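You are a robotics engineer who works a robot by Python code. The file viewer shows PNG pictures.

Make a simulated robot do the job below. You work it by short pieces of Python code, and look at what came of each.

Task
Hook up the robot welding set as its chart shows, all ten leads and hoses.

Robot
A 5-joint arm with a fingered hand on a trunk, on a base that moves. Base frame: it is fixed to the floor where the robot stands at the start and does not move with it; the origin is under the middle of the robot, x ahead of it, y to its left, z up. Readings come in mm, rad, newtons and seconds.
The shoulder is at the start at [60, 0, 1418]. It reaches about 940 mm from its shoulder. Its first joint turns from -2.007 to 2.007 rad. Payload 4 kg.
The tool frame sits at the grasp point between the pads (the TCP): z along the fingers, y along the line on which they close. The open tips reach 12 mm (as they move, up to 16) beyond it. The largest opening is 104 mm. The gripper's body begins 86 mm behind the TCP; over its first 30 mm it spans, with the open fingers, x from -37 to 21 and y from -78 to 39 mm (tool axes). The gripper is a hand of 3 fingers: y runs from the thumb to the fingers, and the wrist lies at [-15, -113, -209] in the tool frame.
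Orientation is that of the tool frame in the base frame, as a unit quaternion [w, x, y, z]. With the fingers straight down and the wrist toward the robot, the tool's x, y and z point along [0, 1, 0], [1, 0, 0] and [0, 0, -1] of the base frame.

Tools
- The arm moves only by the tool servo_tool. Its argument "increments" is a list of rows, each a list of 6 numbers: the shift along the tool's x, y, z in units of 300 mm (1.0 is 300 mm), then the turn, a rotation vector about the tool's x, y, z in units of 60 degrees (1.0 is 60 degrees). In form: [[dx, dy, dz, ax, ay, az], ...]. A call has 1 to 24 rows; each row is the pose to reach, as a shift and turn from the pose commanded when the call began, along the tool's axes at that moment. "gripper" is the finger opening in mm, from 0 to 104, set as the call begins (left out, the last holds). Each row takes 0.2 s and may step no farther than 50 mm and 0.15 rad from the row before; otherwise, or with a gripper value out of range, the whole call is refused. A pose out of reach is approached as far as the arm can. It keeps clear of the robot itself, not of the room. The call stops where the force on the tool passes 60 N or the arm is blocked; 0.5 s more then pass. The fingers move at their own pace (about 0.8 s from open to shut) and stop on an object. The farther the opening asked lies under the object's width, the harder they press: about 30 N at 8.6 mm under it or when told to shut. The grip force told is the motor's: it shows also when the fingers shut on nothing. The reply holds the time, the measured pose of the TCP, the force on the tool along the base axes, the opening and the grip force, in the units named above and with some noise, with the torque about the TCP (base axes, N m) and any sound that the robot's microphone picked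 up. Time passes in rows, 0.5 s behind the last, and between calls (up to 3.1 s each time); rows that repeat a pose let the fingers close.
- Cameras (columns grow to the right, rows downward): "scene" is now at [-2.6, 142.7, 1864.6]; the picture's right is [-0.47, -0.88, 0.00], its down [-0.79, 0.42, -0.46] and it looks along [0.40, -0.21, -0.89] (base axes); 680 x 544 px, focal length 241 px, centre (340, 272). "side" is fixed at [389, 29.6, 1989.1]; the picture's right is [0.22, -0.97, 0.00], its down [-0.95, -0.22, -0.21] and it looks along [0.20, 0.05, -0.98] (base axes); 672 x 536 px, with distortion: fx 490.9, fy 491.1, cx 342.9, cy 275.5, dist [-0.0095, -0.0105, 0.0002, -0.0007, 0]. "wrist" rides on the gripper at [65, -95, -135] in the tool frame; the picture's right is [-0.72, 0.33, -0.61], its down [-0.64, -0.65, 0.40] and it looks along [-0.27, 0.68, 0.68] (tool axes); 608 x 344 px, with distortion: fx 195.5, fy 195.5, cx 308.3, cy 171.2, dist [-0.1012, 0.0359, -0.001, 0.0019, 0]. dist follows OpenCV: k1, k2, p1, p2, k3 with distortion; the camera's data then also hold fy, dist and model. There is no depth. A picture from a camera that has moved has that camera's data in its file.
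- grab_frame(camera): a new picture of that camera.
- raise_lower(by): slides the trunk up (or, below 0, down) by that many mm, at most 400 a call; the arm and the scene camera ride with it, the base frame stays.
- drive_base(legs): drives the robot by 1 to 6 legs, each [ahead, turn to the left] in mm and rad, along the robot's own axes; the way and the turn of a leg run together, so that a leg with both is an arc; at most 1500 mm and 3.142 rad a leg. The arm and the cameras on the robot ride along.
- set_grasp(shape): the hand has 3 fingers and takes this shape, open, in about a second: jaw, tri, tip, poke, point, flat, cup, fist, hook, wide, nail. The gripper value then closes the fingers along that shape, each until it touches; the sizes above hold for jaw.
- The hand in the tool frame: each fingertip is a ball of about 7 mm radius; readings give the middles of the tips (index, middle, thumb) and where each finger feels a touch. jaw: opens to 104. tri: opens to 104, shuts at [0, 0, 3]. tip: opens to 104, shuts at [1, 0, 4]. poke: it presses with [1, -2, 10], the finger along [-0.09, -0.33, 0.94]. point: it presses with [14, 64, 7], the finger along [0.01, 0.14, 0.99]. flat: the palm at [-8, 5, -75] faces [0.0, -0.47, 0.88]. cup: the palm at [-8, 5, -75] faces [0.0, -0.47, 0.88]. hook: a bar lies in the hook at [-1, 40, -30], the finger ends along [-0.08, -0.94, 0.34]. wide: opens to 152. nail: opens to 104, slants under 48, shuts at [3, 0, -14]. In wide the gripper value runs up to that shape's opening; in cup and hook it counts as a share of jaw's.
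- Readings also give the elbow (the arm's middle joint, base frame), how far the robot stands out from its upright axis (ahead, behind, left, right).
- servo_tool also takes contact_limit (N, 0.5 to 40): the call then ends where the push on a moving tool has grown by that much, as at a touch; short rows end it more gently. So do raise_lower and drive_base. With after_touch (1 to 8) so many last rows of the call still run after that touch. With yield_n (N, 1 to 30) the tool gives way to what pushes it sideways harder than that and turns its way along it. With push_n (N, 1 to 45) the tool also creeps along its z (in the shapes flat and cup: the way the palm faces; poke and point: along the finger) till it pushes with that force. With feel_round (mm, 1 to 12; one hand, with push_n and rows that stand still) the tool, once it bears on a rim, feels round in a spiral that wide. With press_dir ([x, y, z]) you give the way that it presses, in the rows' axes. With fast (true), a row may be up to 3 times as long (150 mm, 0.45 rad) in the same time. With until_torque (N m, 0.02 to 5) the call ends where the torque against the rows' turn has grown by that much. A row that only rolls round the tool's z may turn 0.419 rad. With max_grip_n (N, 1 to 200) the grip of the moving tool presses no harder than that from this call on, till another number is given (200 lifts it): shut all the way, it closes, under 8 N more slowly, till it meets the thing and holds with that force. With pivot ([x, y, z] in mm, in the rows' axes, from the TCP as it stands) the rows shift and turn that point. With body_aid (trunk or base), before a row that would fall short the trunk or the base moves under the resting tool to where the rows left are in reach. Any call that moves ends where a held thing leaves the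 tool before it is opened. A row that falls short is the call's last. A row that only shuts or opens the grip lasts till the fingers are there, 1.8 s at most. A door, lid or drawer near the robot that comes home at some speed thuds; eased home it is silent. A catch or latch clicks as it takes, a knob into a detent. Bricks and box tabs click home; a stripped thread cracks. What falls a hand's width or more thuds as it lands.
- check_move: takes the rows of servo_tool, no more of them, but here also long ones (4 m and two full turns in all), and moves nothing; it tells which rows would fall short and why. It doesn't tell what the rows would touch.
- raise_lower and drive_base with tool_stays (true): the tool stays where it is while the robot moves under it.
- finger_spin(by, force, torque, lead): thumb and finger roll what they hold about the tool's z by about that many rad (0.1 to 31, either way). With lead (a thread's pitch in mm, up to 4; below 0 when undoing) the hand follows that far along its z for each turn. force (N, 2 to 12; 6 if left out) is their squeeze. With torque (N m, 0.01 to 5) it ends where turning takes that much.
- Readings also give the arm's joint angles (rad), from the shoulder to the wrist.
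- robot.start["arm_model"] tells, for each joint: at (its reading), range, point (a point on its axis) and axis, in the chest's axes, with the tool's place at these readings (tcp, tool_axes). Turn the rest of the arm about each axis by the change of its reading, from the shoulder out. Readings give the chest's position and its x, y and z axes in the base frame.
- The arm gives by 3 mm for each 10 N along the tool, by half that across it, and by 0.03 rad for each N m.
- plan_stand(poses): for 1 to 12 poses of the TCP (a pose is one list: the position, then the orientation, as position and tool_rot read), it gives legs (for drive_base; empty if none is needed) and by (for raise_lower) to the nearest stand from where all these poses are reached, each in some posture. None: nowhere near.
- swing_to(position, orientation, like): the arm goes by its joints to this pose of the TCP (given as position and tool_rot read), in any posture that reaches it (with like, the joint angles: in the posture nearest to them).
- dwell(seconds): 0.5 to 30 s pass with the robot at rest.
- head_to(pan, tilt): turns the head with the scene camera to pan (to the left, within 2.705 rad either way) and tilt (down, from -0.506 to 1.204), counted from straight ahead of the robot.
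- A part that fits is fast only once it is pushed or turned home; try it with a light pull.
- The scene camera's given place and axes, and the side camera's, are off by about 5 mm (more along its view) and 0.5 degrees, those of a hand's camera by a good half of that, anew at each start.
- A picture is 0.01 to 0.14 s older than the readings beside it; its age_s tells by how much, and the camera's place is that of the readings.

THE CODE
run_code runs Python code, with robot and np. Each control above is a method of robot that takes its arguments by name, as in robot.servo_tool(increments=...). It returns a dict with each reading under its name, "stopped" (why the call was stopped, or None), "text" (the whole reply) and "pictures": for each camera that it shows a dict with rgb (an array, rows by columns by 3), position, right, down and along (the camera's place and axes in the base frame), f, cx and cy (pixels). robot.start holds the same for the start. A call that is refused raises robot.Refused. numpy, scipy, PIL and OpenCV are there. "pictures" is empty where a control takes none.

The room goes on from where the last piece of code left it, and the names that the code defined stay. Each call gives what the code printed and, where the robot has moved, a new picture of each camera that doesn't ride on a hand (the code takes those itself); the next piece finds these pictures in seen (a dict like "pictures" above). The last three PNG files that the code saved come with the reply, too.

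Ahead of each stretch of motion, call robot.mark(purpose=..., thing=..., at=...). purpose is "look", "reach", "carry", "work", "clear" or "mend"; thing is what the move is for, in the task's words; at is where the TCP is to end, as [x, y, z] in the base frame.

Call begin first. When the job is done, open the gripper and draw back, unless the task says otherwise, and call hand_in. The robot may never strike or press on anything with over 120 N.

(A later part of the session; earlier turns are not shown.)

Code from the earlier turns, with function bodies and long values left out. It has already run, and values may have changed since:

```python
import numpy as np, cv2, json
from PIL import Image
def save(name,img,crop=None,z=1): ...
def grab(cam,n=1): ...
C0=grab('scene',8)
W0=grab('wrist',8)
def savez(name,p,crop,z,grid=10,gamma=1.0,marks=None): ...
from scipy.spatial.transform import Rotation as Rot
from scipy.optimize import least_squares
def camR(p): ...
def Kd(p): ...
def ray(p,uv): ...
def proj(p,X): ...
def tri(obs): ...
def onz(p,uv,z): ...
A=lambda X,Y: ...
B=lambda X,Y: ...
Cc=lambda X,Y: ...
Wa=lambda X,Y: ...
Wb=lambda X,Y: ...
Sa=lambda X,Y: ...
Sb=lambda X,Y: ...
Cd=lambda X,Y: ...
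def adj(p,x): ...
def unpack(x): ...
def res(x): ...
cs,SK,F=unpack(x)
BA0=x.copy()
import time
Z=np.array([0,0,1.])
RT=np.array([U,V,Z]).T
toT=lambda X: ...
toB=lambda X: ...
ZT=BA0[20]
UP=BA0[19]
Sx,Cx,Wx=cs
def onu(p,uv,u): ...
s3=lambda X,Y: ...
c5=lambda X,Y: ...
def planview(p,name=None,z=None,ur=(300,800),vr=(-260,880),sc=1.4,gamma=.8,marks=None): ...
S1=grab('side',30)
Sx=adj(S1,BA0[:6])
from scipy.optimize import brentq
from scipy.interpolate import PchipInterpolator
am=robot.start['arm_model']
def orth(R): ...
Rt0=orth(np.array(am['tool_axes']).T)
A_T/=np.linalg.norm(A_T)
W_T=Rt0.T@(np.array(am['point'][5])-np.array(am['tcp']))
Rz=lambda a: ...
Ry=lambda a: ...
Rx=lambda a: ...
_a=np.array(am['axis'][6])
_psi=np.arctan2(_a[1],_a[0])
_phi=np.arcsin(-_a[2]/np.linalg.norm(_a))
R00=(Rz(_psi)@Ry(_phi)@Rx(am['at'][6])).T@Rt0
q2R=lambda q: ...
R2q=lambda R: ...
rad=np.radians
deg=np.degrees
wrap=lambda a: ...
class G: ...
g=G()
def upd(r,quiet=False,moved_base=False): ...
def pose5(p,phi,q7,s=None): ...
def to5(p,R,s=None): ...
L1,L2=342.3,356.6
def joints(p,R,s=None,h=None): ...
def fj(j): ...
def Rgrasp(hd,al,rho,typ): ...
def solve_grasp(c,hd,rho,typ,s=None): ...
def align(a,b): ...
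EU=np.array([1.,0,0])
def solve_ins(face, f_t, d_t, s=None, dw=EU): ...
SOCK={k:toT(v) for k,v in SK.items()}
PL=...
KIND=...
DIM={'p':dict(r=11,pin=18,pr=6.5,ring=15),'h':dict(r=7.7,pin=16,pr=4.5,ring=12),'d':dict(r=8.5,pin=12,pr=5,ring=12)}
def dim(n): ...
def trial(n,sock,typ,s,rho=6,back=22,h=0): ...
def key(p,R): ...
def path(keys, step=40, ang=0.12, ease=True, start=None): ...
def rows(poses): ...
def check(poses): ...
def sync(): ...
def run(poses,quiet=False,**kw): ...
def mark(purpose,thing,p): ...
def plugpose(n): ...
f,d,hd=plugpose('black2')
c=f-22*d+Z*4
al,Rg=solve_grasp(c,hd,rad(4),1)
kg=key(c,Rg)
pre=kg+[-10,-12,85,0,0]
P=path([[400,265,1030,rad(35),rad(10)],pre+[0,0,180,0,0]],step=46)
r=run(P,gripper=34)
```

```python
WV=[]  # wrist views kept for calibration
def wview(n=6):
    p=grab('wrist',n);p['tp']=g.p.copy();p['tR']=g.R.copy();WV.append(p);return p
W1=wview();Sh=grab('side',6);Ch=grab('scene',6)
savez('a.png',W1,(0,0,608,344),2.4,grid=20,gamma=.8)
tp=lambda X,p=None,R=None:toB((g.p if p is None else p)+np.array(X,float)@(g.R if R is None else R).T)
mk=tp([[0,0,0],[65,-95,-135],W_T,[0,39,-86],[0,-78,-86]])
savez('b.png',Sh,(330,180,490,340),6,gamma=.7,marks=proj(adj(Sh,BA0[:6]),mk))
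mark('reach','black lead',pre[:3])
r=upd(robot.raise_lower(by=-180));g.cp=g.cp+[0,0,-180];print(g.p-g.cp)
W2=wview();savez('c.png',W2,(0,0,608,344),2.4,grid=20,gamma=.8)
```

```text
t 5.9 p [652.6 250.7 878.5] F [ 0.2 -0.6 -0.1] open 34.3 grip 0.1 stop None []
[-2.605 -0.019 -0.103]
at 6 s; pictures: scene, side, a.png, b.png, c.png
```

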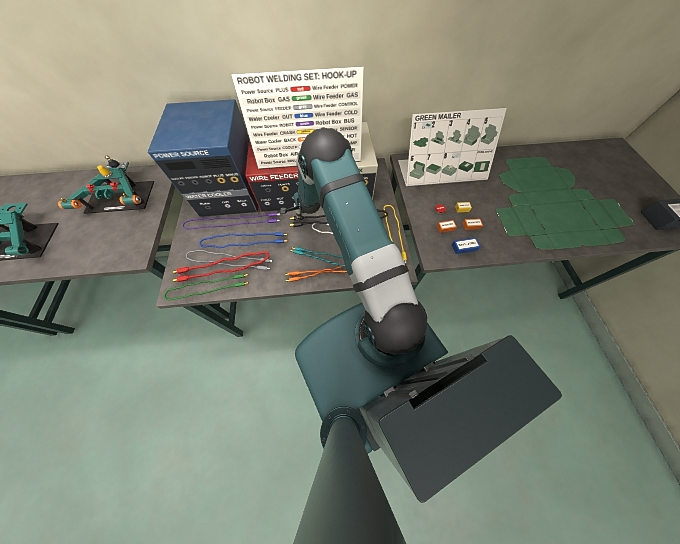

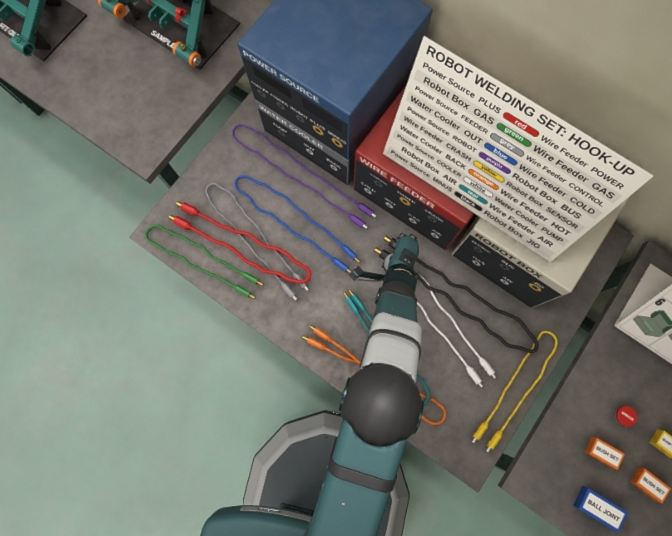

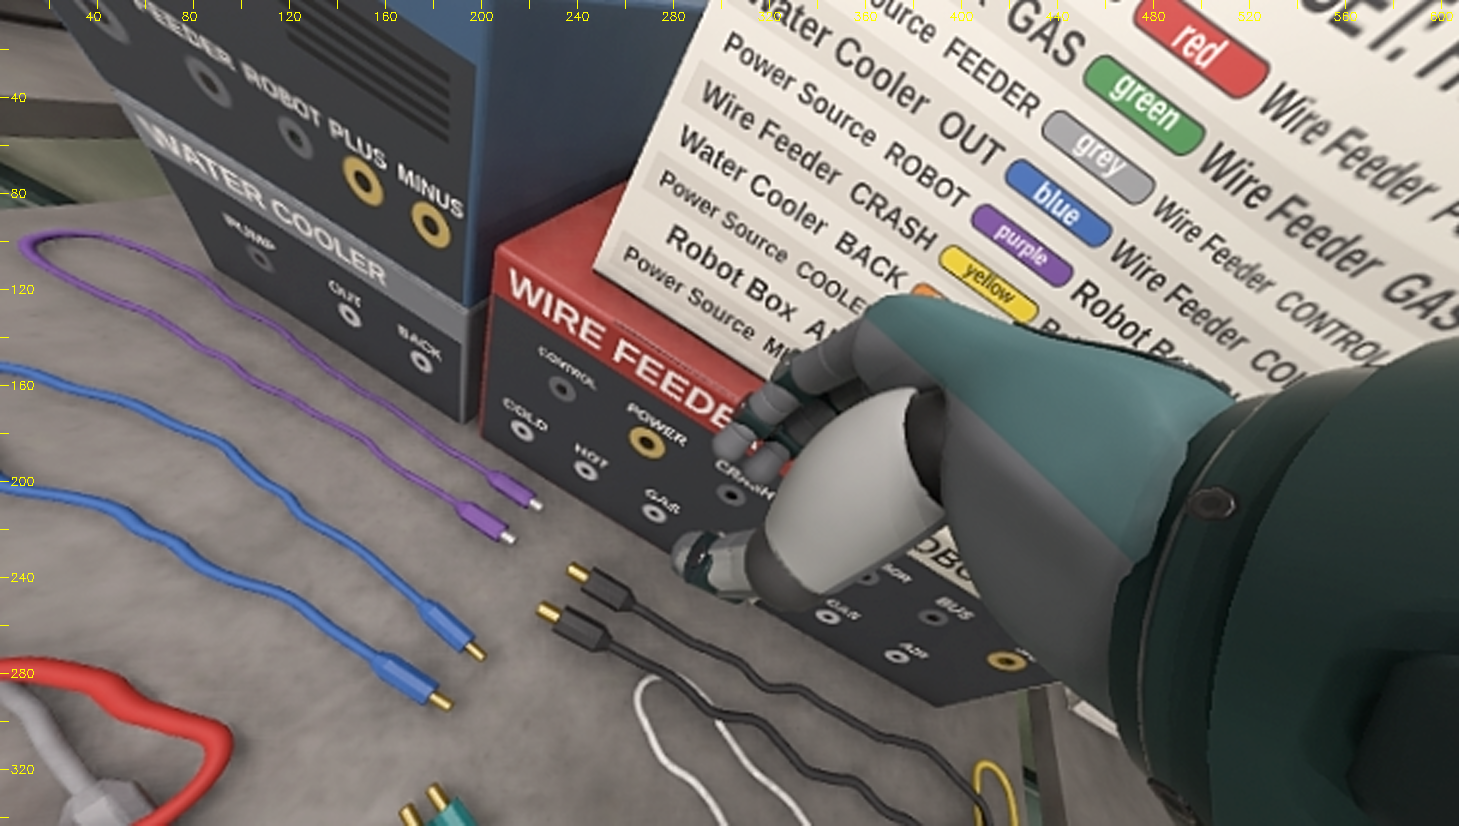

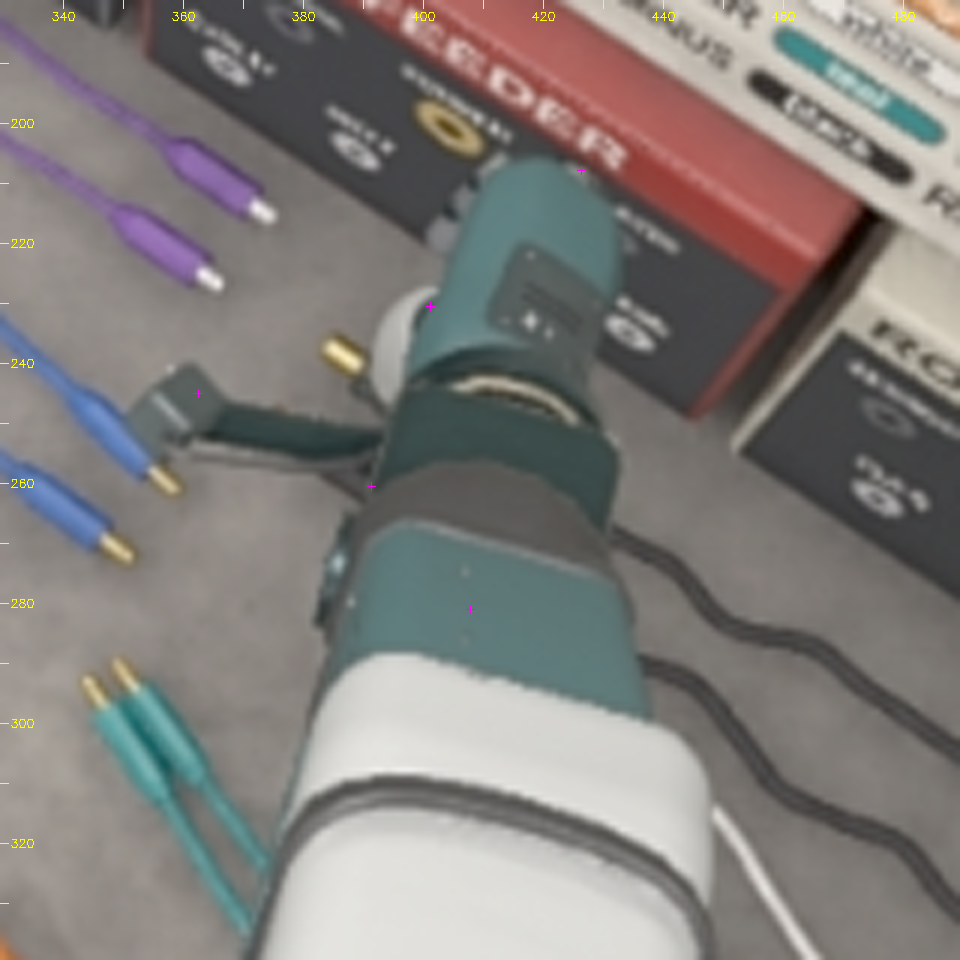

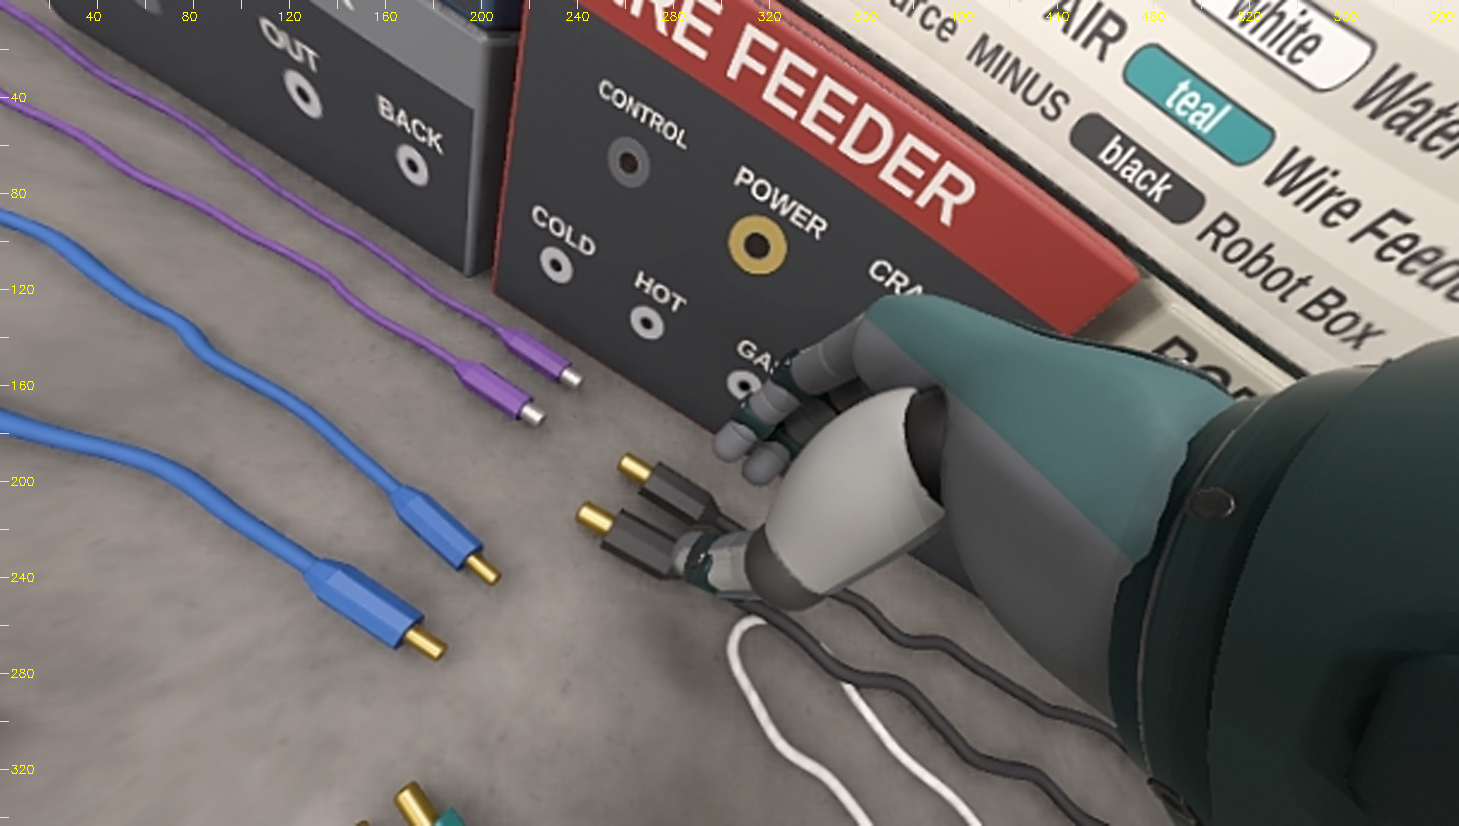

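```python
def rect(p,c,e1,e2,half,sc):
    a=np.arange(-half,half+1e-6,1/sc);X,Y=np.meshgrid(a,a)
    P3=toB(c+X.reshape(-1,1)*e1+Y.reshape(-1,1)*e2);uv=proj(p,P3).astype(np.float32).reshape(*X.shape,2)
    return cv2.remap(p['fl'].astype(np.float32),uv[...,0],uv[...,1],cv2.INTER_CUBIC,borderMode=cv2.BORDER_CONSTANT),X,Y
EV=np.array([0,1.,0])
WOFF=BA0[12:18].copy();SOFF=BA0[:6].copy();COFF=BA0[6:12].copy()
ims=[rect(adj(W2,WOFF),SOCK[k],-EV,-Z,25,8)[0] for k in ('WF_CONTROL','WF_POWER','WF_HOT')]
im=np.clip(np.hstack(ims),0,255).astype(np.uint8);Image.fromarray(im).save('a.png')
for i in ims:
    G_=i.mean(2);print(G_[200,::8].round())
S2=grab('side',8);C2=grab('scene',8)
savez('b.png',W2,(150,130,350,290),7,gamma=.7)
savez('c.png',C2,(140,140,390,310),6,gamma=.7)
```

```text
[44. 45. 44. 45. 45. 44. 44. 44. 44. 44. 44. 44. 45. 45. 44. 42. 51. 66. 77. 82. 79. 78. 88. 78. 44. 32. 23. 25. 24. 29. 44. 63. 76. 77. 77. 77. 79. 78. 64.
 48. 43. 44. 44. 44. 44. 44. 44. 43. 44. 43. 43.]
[ 42.  42.  42.  42.  42.  42.  42.  42.  42.  43.  41.  37.  49.  92. 124. 126. 121. 120. 123. 127. 127.  83.  30.  20.  15.  20.  21.  22.  20.  17.  19.
  35.  85. 121. 130. 123. 121. 120. 122. 133. 127.  53.  32.  41.  43.  43.  42.  42.  43.  43.  42.]
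[ 41.  40.  40.  39.  39.  39.  40.  40.  40.  40.  40.  40.  40.  40.  36.  36.  39.  75. 140. 170. 159. 162. 157. 155. 137. 120.  97.  88.  90. 111. 135.
 148. 156. 155. 154. 162. 160. 119.  54.  34.  36.  40.  40.  39.  39.  40.  39.  39.  39.  39.  39.]
at 6 s; pictures: a.png, b.png, c.png
```

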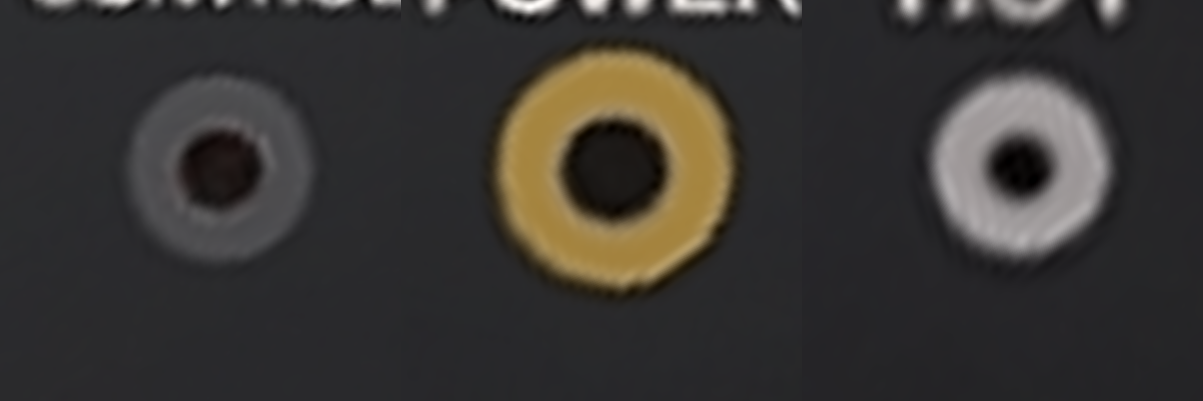

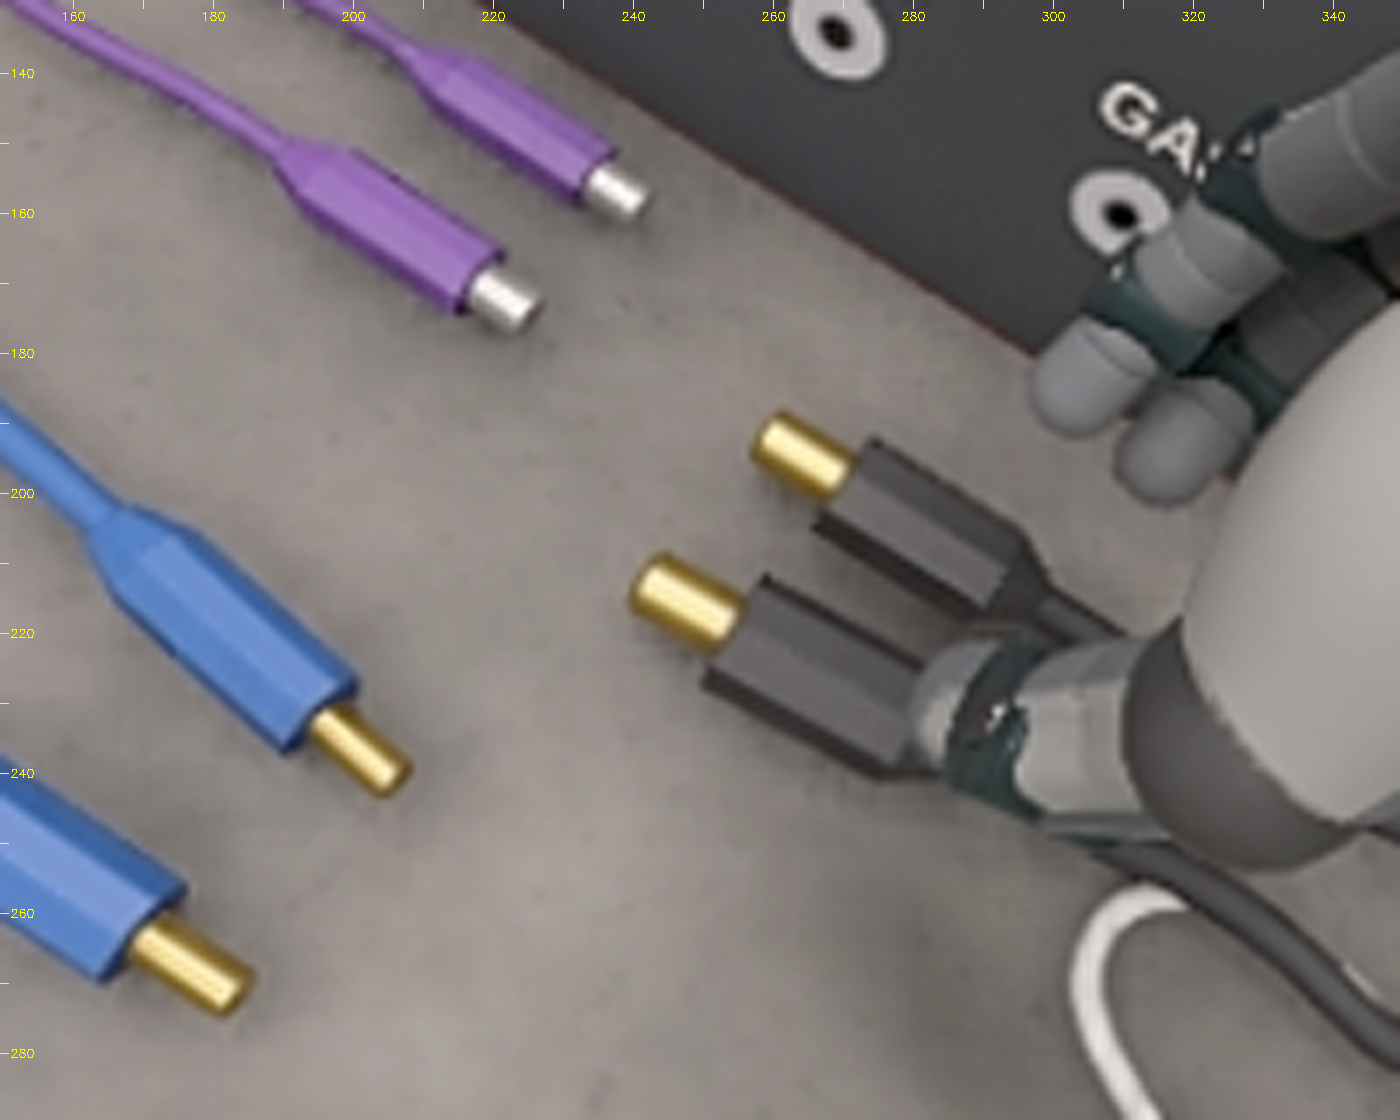

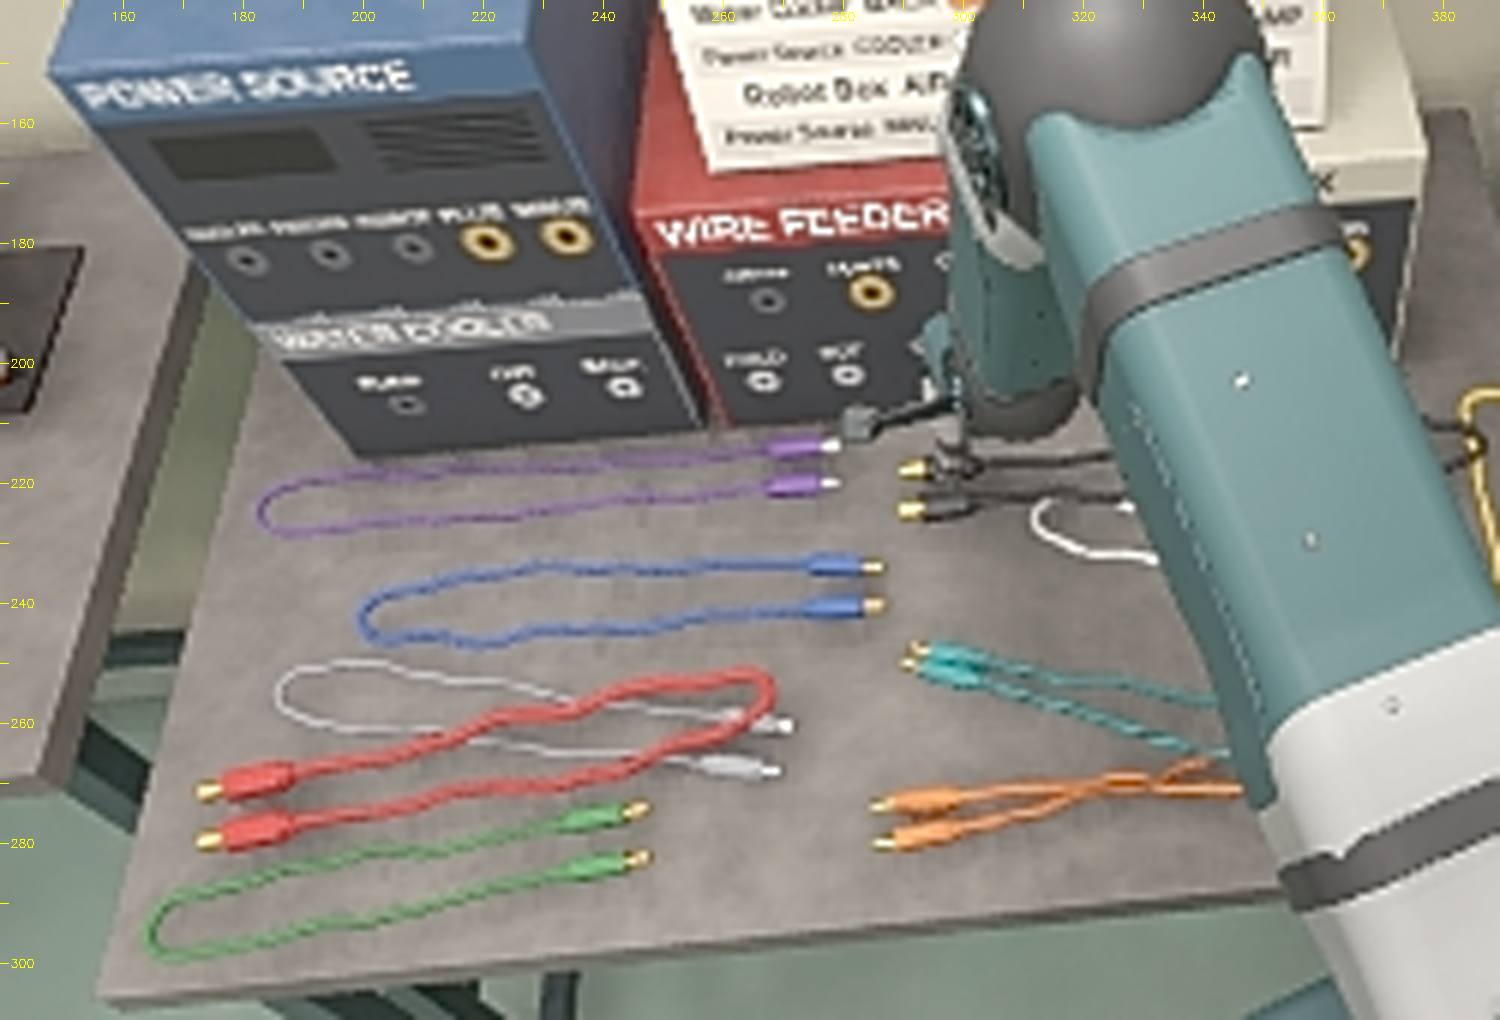

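```python
from scipy.special import erf
STYPE={k:('p' if k.split('_')[1] in('PLUS','MINUS','POWER','JIG') else 'h' if k.split('_')[1] in('OUT','BACK','COLD','HOT','GAS','AIR') else 'd') for k in SOCK}
RING={'d':(11.7,5.3),'p':(15,6.7),'h':(11.3,4.2)}
def findring(p,k,search=6,c=None):
    c=SOCK[k] if c is None else c
    Ro,Ri=RING[STYPE[k]];uv0=proj(p,toB(c));H,Wd=p['fl'].shape[:2]
    if (toB(c)-p['position'])@p['along']<30:return None
    J=np.array([proj(p,toB(c+e))-uv0 for e in(-EV,-Z)]).T
    ext=np.linalg.norm(J,axis=1)*(Ro+3)
    if not(ext[0]<uv0[0]<Wd-ext[0] and ext[1]<uv0[1]<H-ext[1]):return None
    im,X,Y=rect(p,c,-EV,-Z,Ro+3+search,2);I=im[...,:2].mean(2)
    sv=np.linalg.svd(J)[1];sg=float(np.clip(.7/np.sqrt(sv.prod()),.4,3))
    def fit(o,m=None):
        r=np.hypot(X-o[0],Y-o[1]);m=(r<Ro+3) if m is None else m
        a=.5-.5*erf((r[m]-Ro)/sg/1.41);b=.5-.5*erf((r[m]-Ri)/sg/1.41)
        M=np.c_[np.ones(a.size),a-b,b];w=np.linalg.lstsq(M,I[m],rcond=None)[0];e=I[m]-M@w
        return (1-e.var()/I[m].var())*np.sign(w[1]),e
    best=max(((fit((a,b))[0],a,b) for a in np.arange(-search,search+.1,1.5) for b in np.arange(-search,search+.1,1.5)))
    o=np.array(best[1:])
    for it in range(2):
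        m=np.hypot(X-o[0],Y-o[1])<Ro+3;o=least_squares(lambda o:fit(o,m)[1],o,diff_step=None,x_scale=1).x
    return proj(p,toB(c-EV*o[0]-Z*o[1])),fit(o)[0],o,sv
VIEWS=[]
def addview(p,kind,thr=.8,only=None,verbose=True,search=6):
    off={'w':WOFF,'s':SOFF,'c':COFF}[kind];q=adj(p,off);ob={}
    for k in (only or SOCK):
        r=findring(q,k,search)
        if r is not None and r[1]>thr:ob[k]=r[0]
        if r is not None and verbose and r[1]>.5:print(' ',k,'%.2f'%r[1],r[2].round(1),end=';')
    if verbose:print()
    VIEWS.append(dict(p=p,kind=kind,ob=ob));return ob
t0=time.time()
addview(S1,'s',.65);addview(C0,'c',.6);addview(C2,'c',.65);addview(W0,'w');addview(W1,'w');addview(W2,'w')
print(time.time()-t0)
```

```text
PS_COOLER 0.80 [-0.7  1.3];  PS_FEEDER 0.83 [-0.3  1. ];  PS_ROBOT 0.84 [-0.1  0.8];  PS_PLUS 0.89 [-0.4  0.3];  PS_MINUS 0.90 [0.2 0. ];  WC_PUMP 0.63 [ 0.7 -1.4];  WC_OUT 0.76 [ 1.1 -2.3];  WC_BACK 0.79 [ 0.6 -2.5];  WF_CONTROL 0.87 [-0.3  1.7];  WF_POWER 0.91 [-0.3  1.1];  WF_CRASH 0.80 [0.3 0.8];  WF_COLD 0.83 [-0.2  2. ];  WF_HOT 0.80 [0.2 1.2];  WF_GAS 0.80 [0.4 1. ];  WF_AIR 0.80 [0.5 0.6];  RB_SENSOR 0.84 [0.2 0.5];  RB_BUS 0.83 [-0.1  0.1];  RB_JIG 0.88 [ 0.2 -0.5];  RB_GAS 0.81 [0.3 0.1];  RB_AIR 0.82 [-0.2 -0.2];
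  PS_COOLER 0.71 [-0.2  0.7];  PS_FEEDER 0.75 [0.1 0.8];  PS_ROBOT 0.76 [0.3 0.8];  PS_PLUS 0.84 [ 0.1 -1.1];  PS_MINUS 0.83 [ 0.8 -1.1];  WC_OUT 0.73 [ 1.6 -3.4];  WC_BACK 0.70 [ 1.  -3.3];  WF_CONTROL 0.56 [0.1 1.2];  WF_POWER 0.88 [-0.   1.2];  WF_CRASH 0.93 [0.5 0.6];  WF_COLD 0.71 [0.2 1.2];  WF_HOT 0.61 [0.6 1.2];  WF_GAS 0.61 [1.1 0.4];  WF_AIR 0.62 [1.3 0.3];  RB_SENSOR 0.92 [0.5 0.4];  RB_BUS 0.81 [0.2 0.7];  RB_JIG 0.87 [ 0.6 -0.4];  RB_GAS 0.59 [0.5 0.3];  RB_AIR 0.74 [0.2 0.2];
  PS_COOLER 0.92 [-0.1 -0.4];  PS_FEEDER 0.93 [ 0.3 -0.6];  PS_ROBOT 0.93 [ 0.3 -0.9];  PS_PLUS 0.94 [-0.  -0.9];  PS_MINUS 0.94 [ 0.5 -1. ];  WC_PUMP 0.78 [ 1.5 -3.3];  WC_OUT 0.81 [ 1.7 -4.3];  WC_BACK 0.89 [ 1.1 -4.5];  WF_CONTROL 0.92 [0.  0.4];  WF_POWER 0.95 [-0.1 -0.2];  WF_COLD 0.92 [0.2 0.5];  WF_HOT 0.94 [0.5 0.8];  WF_GAS 0.50 [ -2.9 -22. ];
  WC_PUMP 0.87 [ 0.9 -3.5];  WF_HOT 0.97 [0.  0.6];  WF_GAS 0.98 [0.2 0.5];  WF_AIR 0.98 [0.2 0.4];  RB_SENSOR 0.71 [-0.3  0.9];  RB_GAS 0.98 [-0.1  0.1];
  PS_FEEDER 0.96 [ 3.2 -4.3];  PS_ROBOT 0.95 [ 2.7 -4.4];  PS_PLUS 0.97 [ 2.2 -4.4];  PS_MINUS 0.97 [ 2.5 -4.4];  WC_PUMP 0.91 [ 3.1 -7. ];  WC_OUT 0.97 [ 3.  -7.4];  WC_BACK 0.96 [ 2.2 -7.4];  WF_CONTROL 0.94 [ 1.  -2.7];  WF_POWER 0.97 [ 0.5 -2.9];  WF_CRASH 0.94 [ 0.6 -3. ];  WF_COLD 0.98 [ 0.9 -2.4];  WF_HOT 0.98 [ 1.1 -2.7];  WF_GAS 0.97 [ 1.1 -2.4];  RB_BUS 0.95 [-0.5 -3.1];  RB_JIG 0.96 [-0.4 -3.2];  RB_GAS 0.96 [ 0.2 -2.9];  RB_AIR 0.93 [-0.5 -2.7];
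  WC_OUT 0.97 [ 5.6 -9.4];  WC_BACK 0.97 [ 4.3 -9.4];  WF_CONTROL 0.91 [ 2.5 -3.9];  WF_POWER 0.96 [ 1.6 -3.9];  WF_COLD 0.97 [ 2.6 -4.3];  WF_HOT 0.97 [ 2.3 -4.3];  WF_GAS 0.65 [ 2.  -4.2];
4.0560996532440186
at 6 s; pictures: none, as the robot has not moved
```

```python
ROW={k:('PS' if k[:2]=='PS' else 'WC' if k[:2]=='WC' else k[:2]+('l' if STYPE[k]=='h' else 'u')) for k in SOCK}
ROWS=['PS','WC','WFl','WFu','RBl','RBu'];BOX=['PS','WC','WF','RB']
W2b=lambda X,Y:np.array([150+X/7-.5,130+Y/7-.5]);w24=lambda X,Y:np.array([X/2.4-.5,Y/2.4-.5])
# pin centres: name -> (height over table, {view index: pixel})
FP={'blue1':(7.7,{0:Sa(1186,750),1:Cd(735,207),3:Wb(456,286),4:w24(474.5,651),5:W2b(360,749)}),
'blue2':(7.7,{0:Sa(1147,807),1:Cd(736,243),3:Wb(416,292),4:w24(441,701),5:W2b(192,966)}),
'purple1':(8.5,{0:Sa(1269,525),1:Cd(696,96),3:Wb(532,217),4:w24(535,504.5),5:W2b(616,193)}),
'purple2':(8.5,{0:Sa(1225,582),1:Cd(695,131),3:Wb(497,216),4:w24(508,538),5:W2b(504,300)}),
'black1':(11,{0:Sb(388,76),1:Cd(770,118),3:Wb(588,337),4:w24(578,572),5:W2b(802,455)}),
'black2':(11,{0:Sb(351,123),1:Cd(767,156),3:Wb(548,337),4:w24(548,612),5:W2b(687,602)}),
'green2':(7.7,{0:Sa(661,931),1:Cd(538,471),3:Wa(383,597)}),'green1':(7.7,{0:Sa(701,867),3:Wa(451,607)}),
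'cornerL':(0,{0:Sa(47,634),1:Cd(76,595),3:Wa(71,58)}),'red1':(11,{0:Sa(294,471),1:Cd(166,410)}),'yel1':(8.5,{0:Sb(736,882),1:Cd(1316,360)})}
TIPOBS=[(5,[6.0,24.0,3.0],W2b(1077,385)),(5,[-10.7,23.7,2.4],W2b(1166,455))]
def BA(verbose=True):
    global WOFF,SOFF,COFF,SOCK,ZT,UP,PYAW,FPX
    nv=len(VIEWS);nm=list(SOCK);fn=list(FP)
    def un(x):
        offs={'s':x[:6],'c':x[6:12],'w':x[12:18]};yaw=x[18];zt=x[19];ub=x[20:24];zr=x[24:30];vs=x[30:50]
        S={k:np.array([ub[BOX.index(k[:2])]-yaw*(vs[i]-330),vs[i],zr[ROWS.index(ROW[k])]]) for i,k in enumerate(nm)}
        f=x[50:50+2*len(fn)].reshape(-1,2);F={k:np.r_[f[i],zt+FP[k][0]] for i,k in enumerate(fn)}
        return offs,S,F,x[50+2*len(fn):].reshape(nv,6)
    def rs(x):
        offs,S,F,nu=un(x);r=[];cams=[adj(v['p'],offs[v['kind']]+nu[i]) for i,v in enumerate(VIEWS)]
        for v,c in zip(VIEWS,cams):
            if v['ob']:r.append(((proj(c,toB([S[k] for k in v['ob']]))-np.array(list(v['ob'].values())))/.15).ravel())
        for k in fn:
            for i,uv in FP[k][1].items():r.append((proj(cams[i],toB(F[k]))-uv)/.4)
        for i,X,uv in TIPOBS:
            p=VIEWS[i]['p'];r.append((proj(adj(p,offs['w']),tp(X,p['tp'],p['tR']))-uv)/1.)
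        r.append(x[:18]/np.array([3,3,6,.006,.006,.006]*2+[2,2,3,.005,.005,.005]))
        r.append((nu/np.array([[.01]*3+[1e-5]*3 if v['kind']=='s' else [.4]*3+[.0008]*3 for v in VIEWS])).ravel())
        r.append((x[20:24]-x[20:24].mean())/1.)
        return np.concatenate(r)
    x0=np.r_[SOFF,COFF,WOFF,0,ZT,[UP]*4,[np.mean([SOCK[k][2] for k in nm if ROW[k]==w]) for w in ROWS],[SOCK[k][1] for k in nm],
      np.ravel([toT(onz(adj(S1,SOFF),FP[k][1][0],ZT+FP[k][0]))[:2] for k in fn]),np.zeros(6*nv)]
    o=least_squares(rs,x0,x_scale='jac',loss='soft_l1',max_nfev=40);x=o.x;sd=np.sqrt(np.diag(np.linalg.inv(o.jac.T@o.jac)))
    offs,SOCK,FPX,nu=un(x);SOFF,COFF,WOFF=offs['s'].copy(),offs['c'].copy(),offs['w'].copy();ZT=x[19];UP=x[20:24].mean();PYAW=x[18]
    if verbose:
        print('cost',o.cost,len(o.fun));print(x[:18].reshape(3,6)*[1,1,1,57.3,57.3,57.3]);print('sd w',sd[12:18]*[1,1,1,57.3,57.3,57.3]);print('yaw',deg(x[18]),'zt',x[19],'u',x[20:24],'z',x[24:30],'sd',sd[18:31])
        print(nu*[1,1,1,57.3,57.3,57.3])
    return o
o=BA();print({k:v.round(1) for k,v in SOCK.items()});print({k:v.round(1) for k,v in FPX.items()})
print([proj(adj(W2,WOFF),tp(X,W2['tp'],W2['tR']))-uv for i,X,uv in TIPOBS])
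print([ (np.array(l['position']),l['tool_rot']) for l in g.log])
print(robot.grab_frame(camera='wrist')['pictures']['wrist']['position'],robot.grab_frame(camera='wrist')['pictures']['wrist']['position'],tp([65,-95,-135]))
```

```text
cost 17.99621228815509 298
[[-0.031 -0.004  1.576  0.075 -0.017 -0.296]
 [-2.318  0.212  0.205 -0.273 -0.164  0.084]
 [ 0.198  4.615 -0.345 -0.288  0.178 -0.203]]
sd w [0.688 0.771 1.589 0.121 0.104 0.118]
yaw 0.16732149397721016 zt 779.341860105381 u [765.659 765.3   765.174 764.86 ] z [982.493 838.526 833.54  913.324 833.643 913.669] sd [0.003 1.427 1.453 1.439 1.415 1.47  1.429 1.546 1.511 1.412 1.548 1.498 1.445]
[[-0.    -0.     0.     0.    -0.    -0.   ]
 [-0.026  0.01  -0.014 -0.005 -0.004  0.   ]
 [-0.007 -0.006  0.015  0.001  0.002  0.001]
 [ 0.247 -0.095 -0.168 -0.008  0.073 -0.019]
 [ 0.173  0.034  0.124  0.014 -0.015  0.008]
 [-0.634  0.057  0.038 -0.007 -0.022  0.005]]
{'PS_COOLER': array([764.6, 699.9, 982.5]), 'PS_FEEDER': array([764.7, 645. , 982.5]), 'PS_ROBOT': array([764.9, 590.3, 982.5]), 'PS_PLUS': array([765. , 540.6, 982.5]), 'PS_MINUS': array([765.2, 487.8, 982.5]), 'WC_PUMP': array([764.3, 664.2, 838.5]), 'WC_OUT': array([764.6, 574.7, 838.5]), 'WC_BACK': array([764.8, 500.1, 838.5]), 'WF_CONTROL': array([765.1, 370.7, 913.3]), 'WF_POWER': array([765.3, 295.8, 913.3]), 'WF_CRASH': array([765.5, 220.8, 913.3]), 'WF_COLD': array([765. , 395.5, 833.5]), 'WF_HOT': array([765.2, 330.7, 833.5]), 'WF_GAS': array([765.4, 260.7, 833.5]), 'WF_AIR': array([765.6, 195.6, 833.5]), 'RB_SENSOR': array([765.5,  96. , 913.7]), 'RB_BUS': array([765.7,  25.6, 913.7]), 'RB_JIG': array([766. , -54.5, 913.7]), 'RB_GAS': array([765.6,  75.7, 833.6]), 'RB_AIR': array([765.8,  -4.5, 833.6])}
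{'blue1': array([615.1, 320.1, 787. ]), 'blue2': array([579.5, 318.8, 787. ]), 'purple1': array([736.1, 354.3, 787.8]), 'purple2': array([698.1, 354.4, 787.8]), 'black1': array([703.2, 289.4, 790.3]), 'black2': array([663.6, 291.5, 790.3]), 'green2': array([387.8, 478.9, 787. ]), 'green1': array([425. , 482.8, 787. ]), 'cornerL': array([327. , 831.8, 779.3]), 'red1': array([468.1, 779.8, 790.3]), 'yel1': array([ 418.4, -152.3,  787.8])}
[array([0.048, 0.017]), array([-0.198,  0.502])]
[(array([278.6, 183.4, 955.9]), [0.092, 0.452, 0.858, 0.228]), (array([ 701.1,  -14.3, 1057.9]), [-0.045, 0.814, 0.567, 0.121]), (array([698.9, -15. , 878.5]), [-0.045, 0.814, 0.567, 0.121])]
[ 614.4   48.9 1019.2] [ 614.4   48.9 1019.2] [ 611.886   49.433 1019.042]
at 6 s; pictures: none, as the robot has not moved
```

```python
W0['tp']=toT(robot.start['position']);W0['tR']=RT.T@q2R(robot.start['tool_rot'])
for p in (W0,W1,W2):
    print(p['tR'].T@(toT(p['position'])-p['tp']), (p['tR'].T@RT.T@camR(p)).T.ravel())
def plugwire(f,d,D,up=Z):
    e1=np.cross(d,up);e1/=np.linalg.norm(e1);e2=np.cross(e1,d);L=[]
    a=np.arange(9)*np.pi/4+np.pi/8;oc=(np.outer(np.cos(a),e1)+np.outer(np.sin(a),e2))*D['r']/np.cos(np.pi/8)
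    L+=[f+oc,f-36*d+oc]
    a=np.linspace(0,2*np.pi,25);ci=(np.outer(np.cos(a),e1)+np.outer(np.sin(a),e2))*D['pr']
    L+=[f+ci,f+D['pin']*d+ci,np.array([f-48*d,f+D['pin']*d])]
    return L
def overlay(name,p,lines,half=45,z=10,gamma=.7,ctr=None,marks=None):
    uvs=[proj(p,toB(l)) for l in lines];c=np.vstack(uvs).mean(0) if ctr is None else np.array(ctr)
    x0,y0=max(0,int(c[0]-half)),max(0,int(c[1]-half))
    im=savez(None,p,(x0,y0,x0+2*half,y0+2*half),z,gamma=gamma,marks=marks)
    for uv in uvs:cv2.polylines(im,[((uv-[x0,y0]+.5)*z*16).astype(np.int32)],False,(0,255,255),1,cv2.LINE_AA,4)
    if name:Image.fromarray(im).save(name)
    return im
ZT=779.3
for k in PL:
    PL[k]=(PL[k][0]-.8,PL[k][1]-3,PL[k][2])
q=adj(W2,WOFF)
overlay('a.png',q,sum([plugwire(*plugpose(n)[:2],dim(n)) for n in('black1','black2')],[]),half=40,z=12)
overlay('b.png',q,sum([plugwire(*plugpose(n)[:2],dim(n)) for n in('blue1','blue2')],[]),half=50,z=10)
overlay('c.png',q,sum([plugwire(*plugpose(n)[:2],dim(n)) for n in('purple1','purple2')],[]),half=40,z=12)
```

```text
[  64.407  -94.781 -133.096] [-0.722  0.327 -0.61  -0.639 -0.654  0.406 -0.266  0.682  0.681]
[  64.829  -94.183 -134.947] [-0.72   0.327 -0.613 -0.64  -0.653  0.404 -0.268  0.683  0.679]
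[  65.378  -92.455 -134.899] [-0.72   0.325 -0.613 -0.641 -0.651  0.408 -0.266  0.686  0.677]
at 6 s; pictures: a.png, b.png, c.png
```

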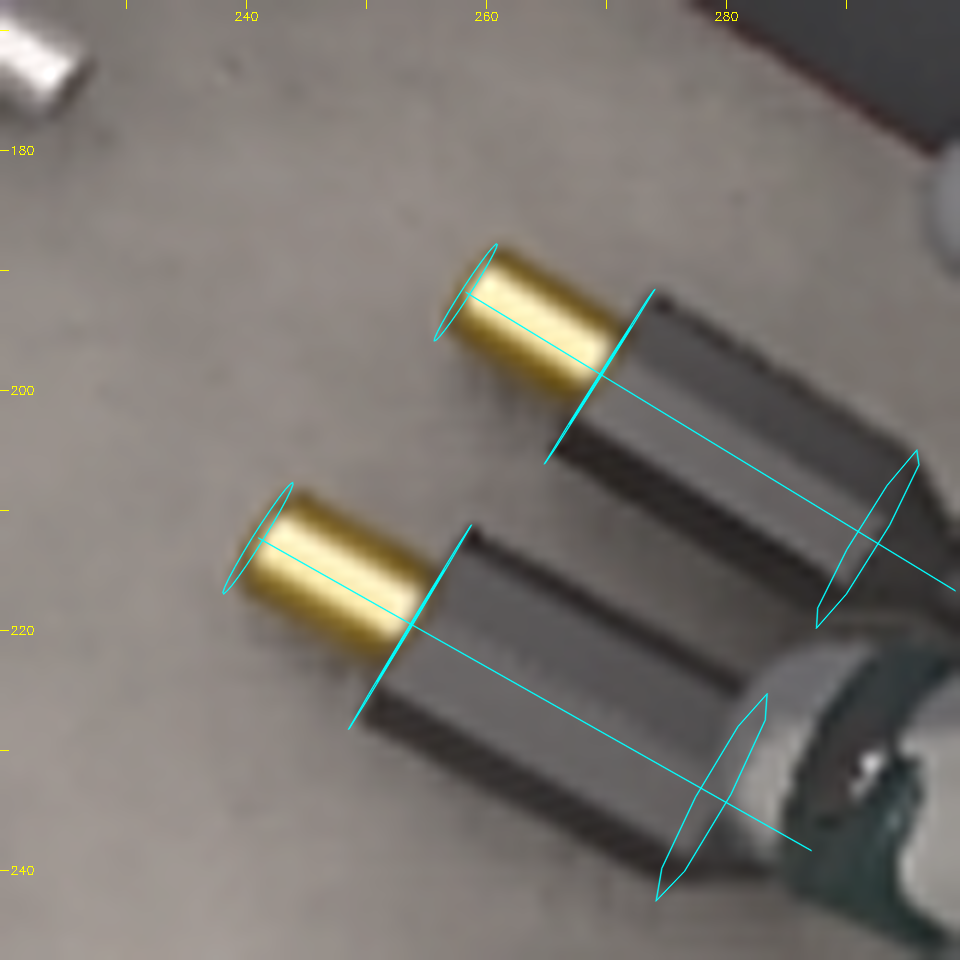

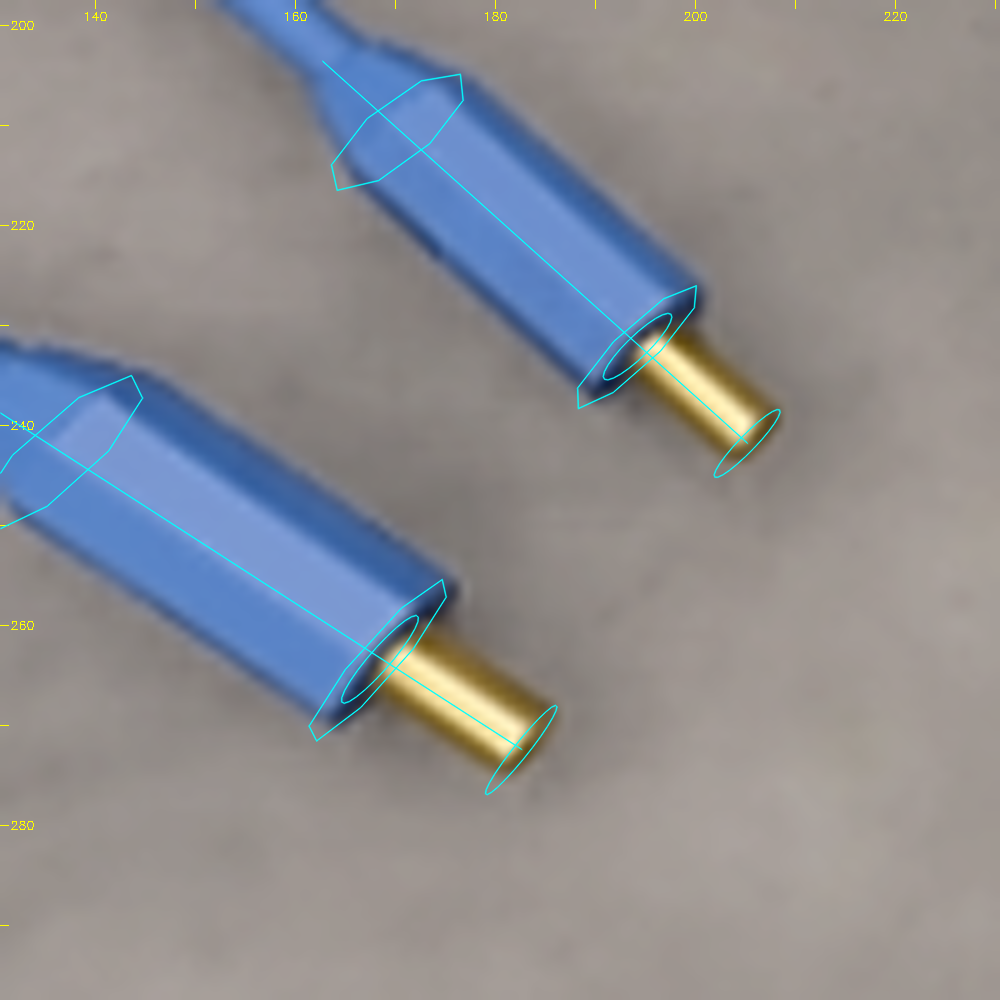

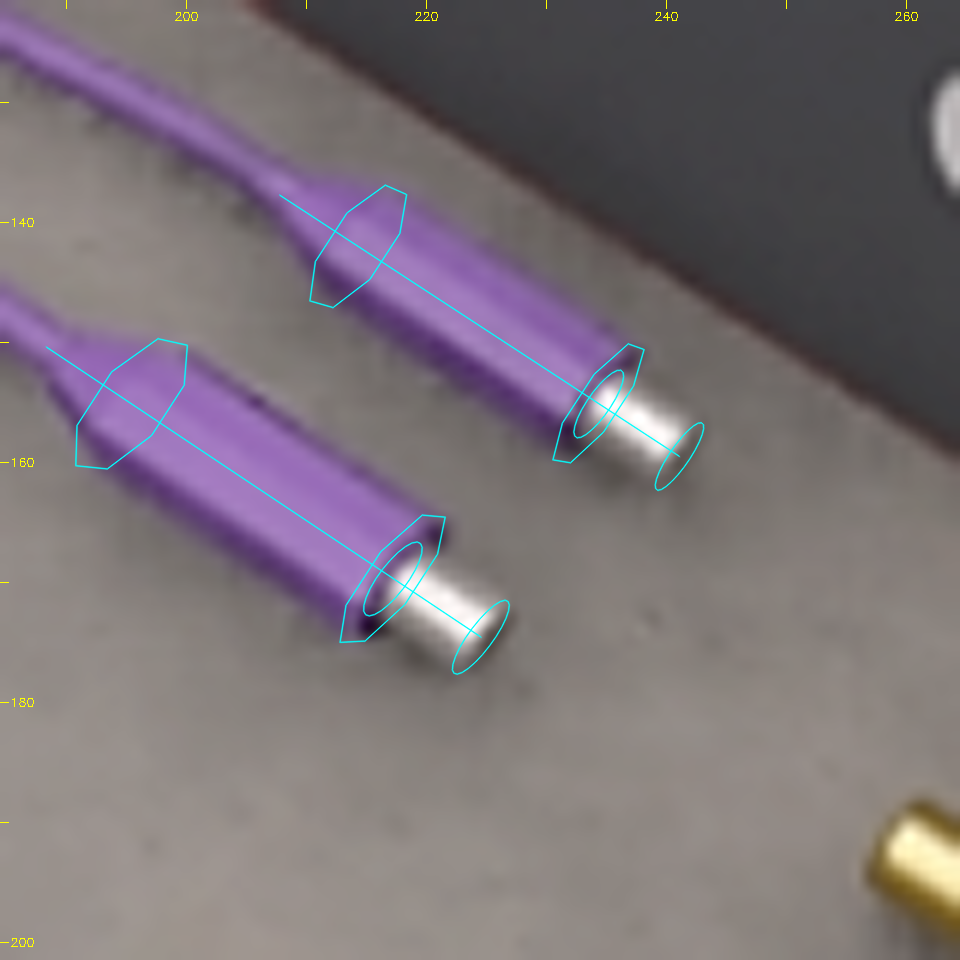

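```python
DIM={'p':dict(r=10.2,pin=18,pr=6,ring=15),'h':dict(r=7.0,pin=16,pr=3.7,ring=11.3),'d':dict(r=7.9,pin=12,pr=4.5,ring=11.7)}
CAMP=np.array([65,-94.4,-134.7]);CAMR=orth(np.mean([p['tR'].T@RT.T@camR(p) for p in (W0,W1,W2)],0))
g.camlog=[]
_upd=upd
def exact():
    p=robot.grab_frame(camera='wrist')['pictures']['wrist'];Rc=RT.T@camR(p)
    g.camlog.append(np.r_[g.R.T@(toT(p['position'])-g.p),Rot.from_matrix(CAMR.T@g.R.T@Rc).as_rotvec()])
    g.R=Rc@CAMR.T;g.p=toT(p['position'])-g.R@CAMP
def upd(r,quiet=False,moved_base=False):
    _upd(r,quiet,moved_base);exact();return r
def wview(n=6):
    p=grab('wrist',n);R=RT.T@camR(p)@CAMR.T;p['tR']=R;p['tp']=toT(p['position'])-R@CAMP;WV.append(p);return p
exact();print('cmd-actual',g.cp-g.p,deg(Rot.from_matrix(g.R@g.cR.T).as_rotvec()));sync()
def hand_spheres(w=20):
    S=[];h=w/2+7
    def cap(a,b,r0,r1,n):
        for t in np.linspace(0,1,n):S.append(np.r_[np.array(a)*(1-t)+np.array(b)*t,r0*(1-t)+r1*t])
    for x0,x1 in((6,10),(-11,-16)):
        cap((x0,h,3),((x0+x1)/2,h*.7+22,-22),7.3,9,4);cap(((x0+x1)/2,h*.7+22,-22),(x1,28,-68),9,12,5)
    cap((0,-h,3),(2,-h*.7-22,-25),7.5,10,4);cap((2,-h*.7-22,-25),(3,-42,-75),12,20,5)
    cap((-8,12,-85),(-8,-45,-110),28,30,4)
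    cap(W_T+A_T*115,W_T,38,45,5)
    S.append(np.r_[71,-103,-144,19]);cap((60,-105,-150),(10,-95,-170),8,8,4)
    return np.array(S)
def boxes():
    return {'PS':([UP,452,ZT],[1100,735,1132]),'WF':([UP,150,ZT],[1100,438,1004]),'RB':([UP,-103,ZT],[1100,134,1004]),'table':([326,-224,ZT-25],[1100,832,ZT])}
PLUGGED={}
def clear(p,R,w=20,s=None,skip=(),tips=True):
    S=hand_spheres(w)
    C=p+S[:,:3]@R.T;r=S[:,3];j=joints(p,R,s)
    fa=np.array([j['w']*(1-t)+j['elb']*t for t in(.2,.4,.6,.8,1)]);C=np.vstack([C,fa]);r=np.r_[r,[48,52,55,58,65]]
    out={}
    for k,(lo,hi) in boxes().items():
        dd=np.linalg.norm(np.maximum(0,np.maximum(lo-C,C-hi)),axis=1)-r;out[k]=(dd.min(),dd.argmin())
    zc=np.clip(C[:,2],1004,1295);dd=np.linalg.norm(np.c_[np.maximum(0,794+(zc-1004)*.27-C[:,0])*.96,np.maximum(0,np.maximum(-36-C[:,1],C[:,1]-388)),C[:,2]-zc],axis=1)-r;out['chart']=(dd.min(),dd.argmin())
    for k,n in PLUGGED.items():
        if k in skip:continue
        q_=np.c_[np.clip(C[:,0],UP-44,UP),np.tile(SOCK[k][1:],(len(C),1))];dd=np.linalg.norm(C-q_,axis=1)-r-dim(n)['r'];out[k]=(dd.min(),dd.argmin())
    return out
def clearpath(P,w=20,lim=25,**kw):
    m={}
    for i,(p,R) in enumerate(P):
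        for k,(dd,a) in clear(p,R,w,**kw).items():
            if k not in m or dd<m[k][0]:m[k]=(round(float(dd),1),int(a),i)
    return {k:v for k,v in m.items() if v[0]<lim}
def tipsT(w):
    h=w/2+7;return np.array([[6,h,3.3],[-10.8,h,3.],[0.2,-h,3]])
def plan_grasp(f,hd,D,typ,rho=4,back=22,low=8.7,dy=0,s=None,dhd=0):
    d=np.array([np.cos(hd),np.sin(hd),0]);c=f-back*d+Z*3
    for i in range(3):
        al,R=solve_grasp(c,hd+rad(dhd),rad(rho),typ,s);t=tipsT(2*D['r'])@R.T
        yh=R[:,1]*[1,1,0];yh/=np.linalg.norm(yh)
        mid=(t[2]+(t[0]+t[1])/2)/2
        c=f-back*d+yh*(dy-mid@yh);c[2]=ZT+low-t[:,2].min()
    print('alpha %.1f'%deg(al),fj(joints(c,R,s)),'tips along',((c+t-f)@d).round(1),'height',(c[2]+t[:,2]-ZT).round(1))
    return c,R
PL['black2']=(663.7,281.8,92)
f,d,hd=plugpose('black2');c,Rg=plan_grasp(f,hd,dim('black'),1,rho=4,dy=-.7)
kg=key(c,Rg);P=path([kg+[0,0,35,0,0],kg],step=25)
print(len(P),clearpath(P,28),check(P)[:60])
mark('reach','black lead',c)
run(P,gripper=27)
W=wview();overlay('a.png',adj(W,WOFF),plugwire(f,d,dim('black')),half=55,z=8)
print(g.r['fingertips'])
```

```text
cmd-actual [ 0.234 -0.327 -0.653] [-0.239  0.144  0.209]
alpha 14.4 D573 r512 radial19 j1 -3 j2 1.30 j4 1.43 j6 -0.35 roll21 pitch47 tips along [-15.4 -31.7 -21.1] height [12.6  8.7  9. ]
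6 {'table': (1.2, 18, 5)} every row is in reach
fingertips at the last pose, as now be
t 7.5 p [666.3 260.9 799.8] F [-3.5  3.2 20.7] open 25.9 grip 0.0 stop None ['touch: [-, [-12.0, 32.2, 0.3], -]', "joints allow a turn about the tool's z of: [0.0, 0.0]"]
   off [ 3.4 -1.8  8.9] [ 0.12 -1.72  0.09]
[[5.9, 20.2, 3.7], [-10.7, 18.4, 2.6], [-0.3, -20.8, 3.6]]
at 7 s; pictures: scene, side, a.png
```

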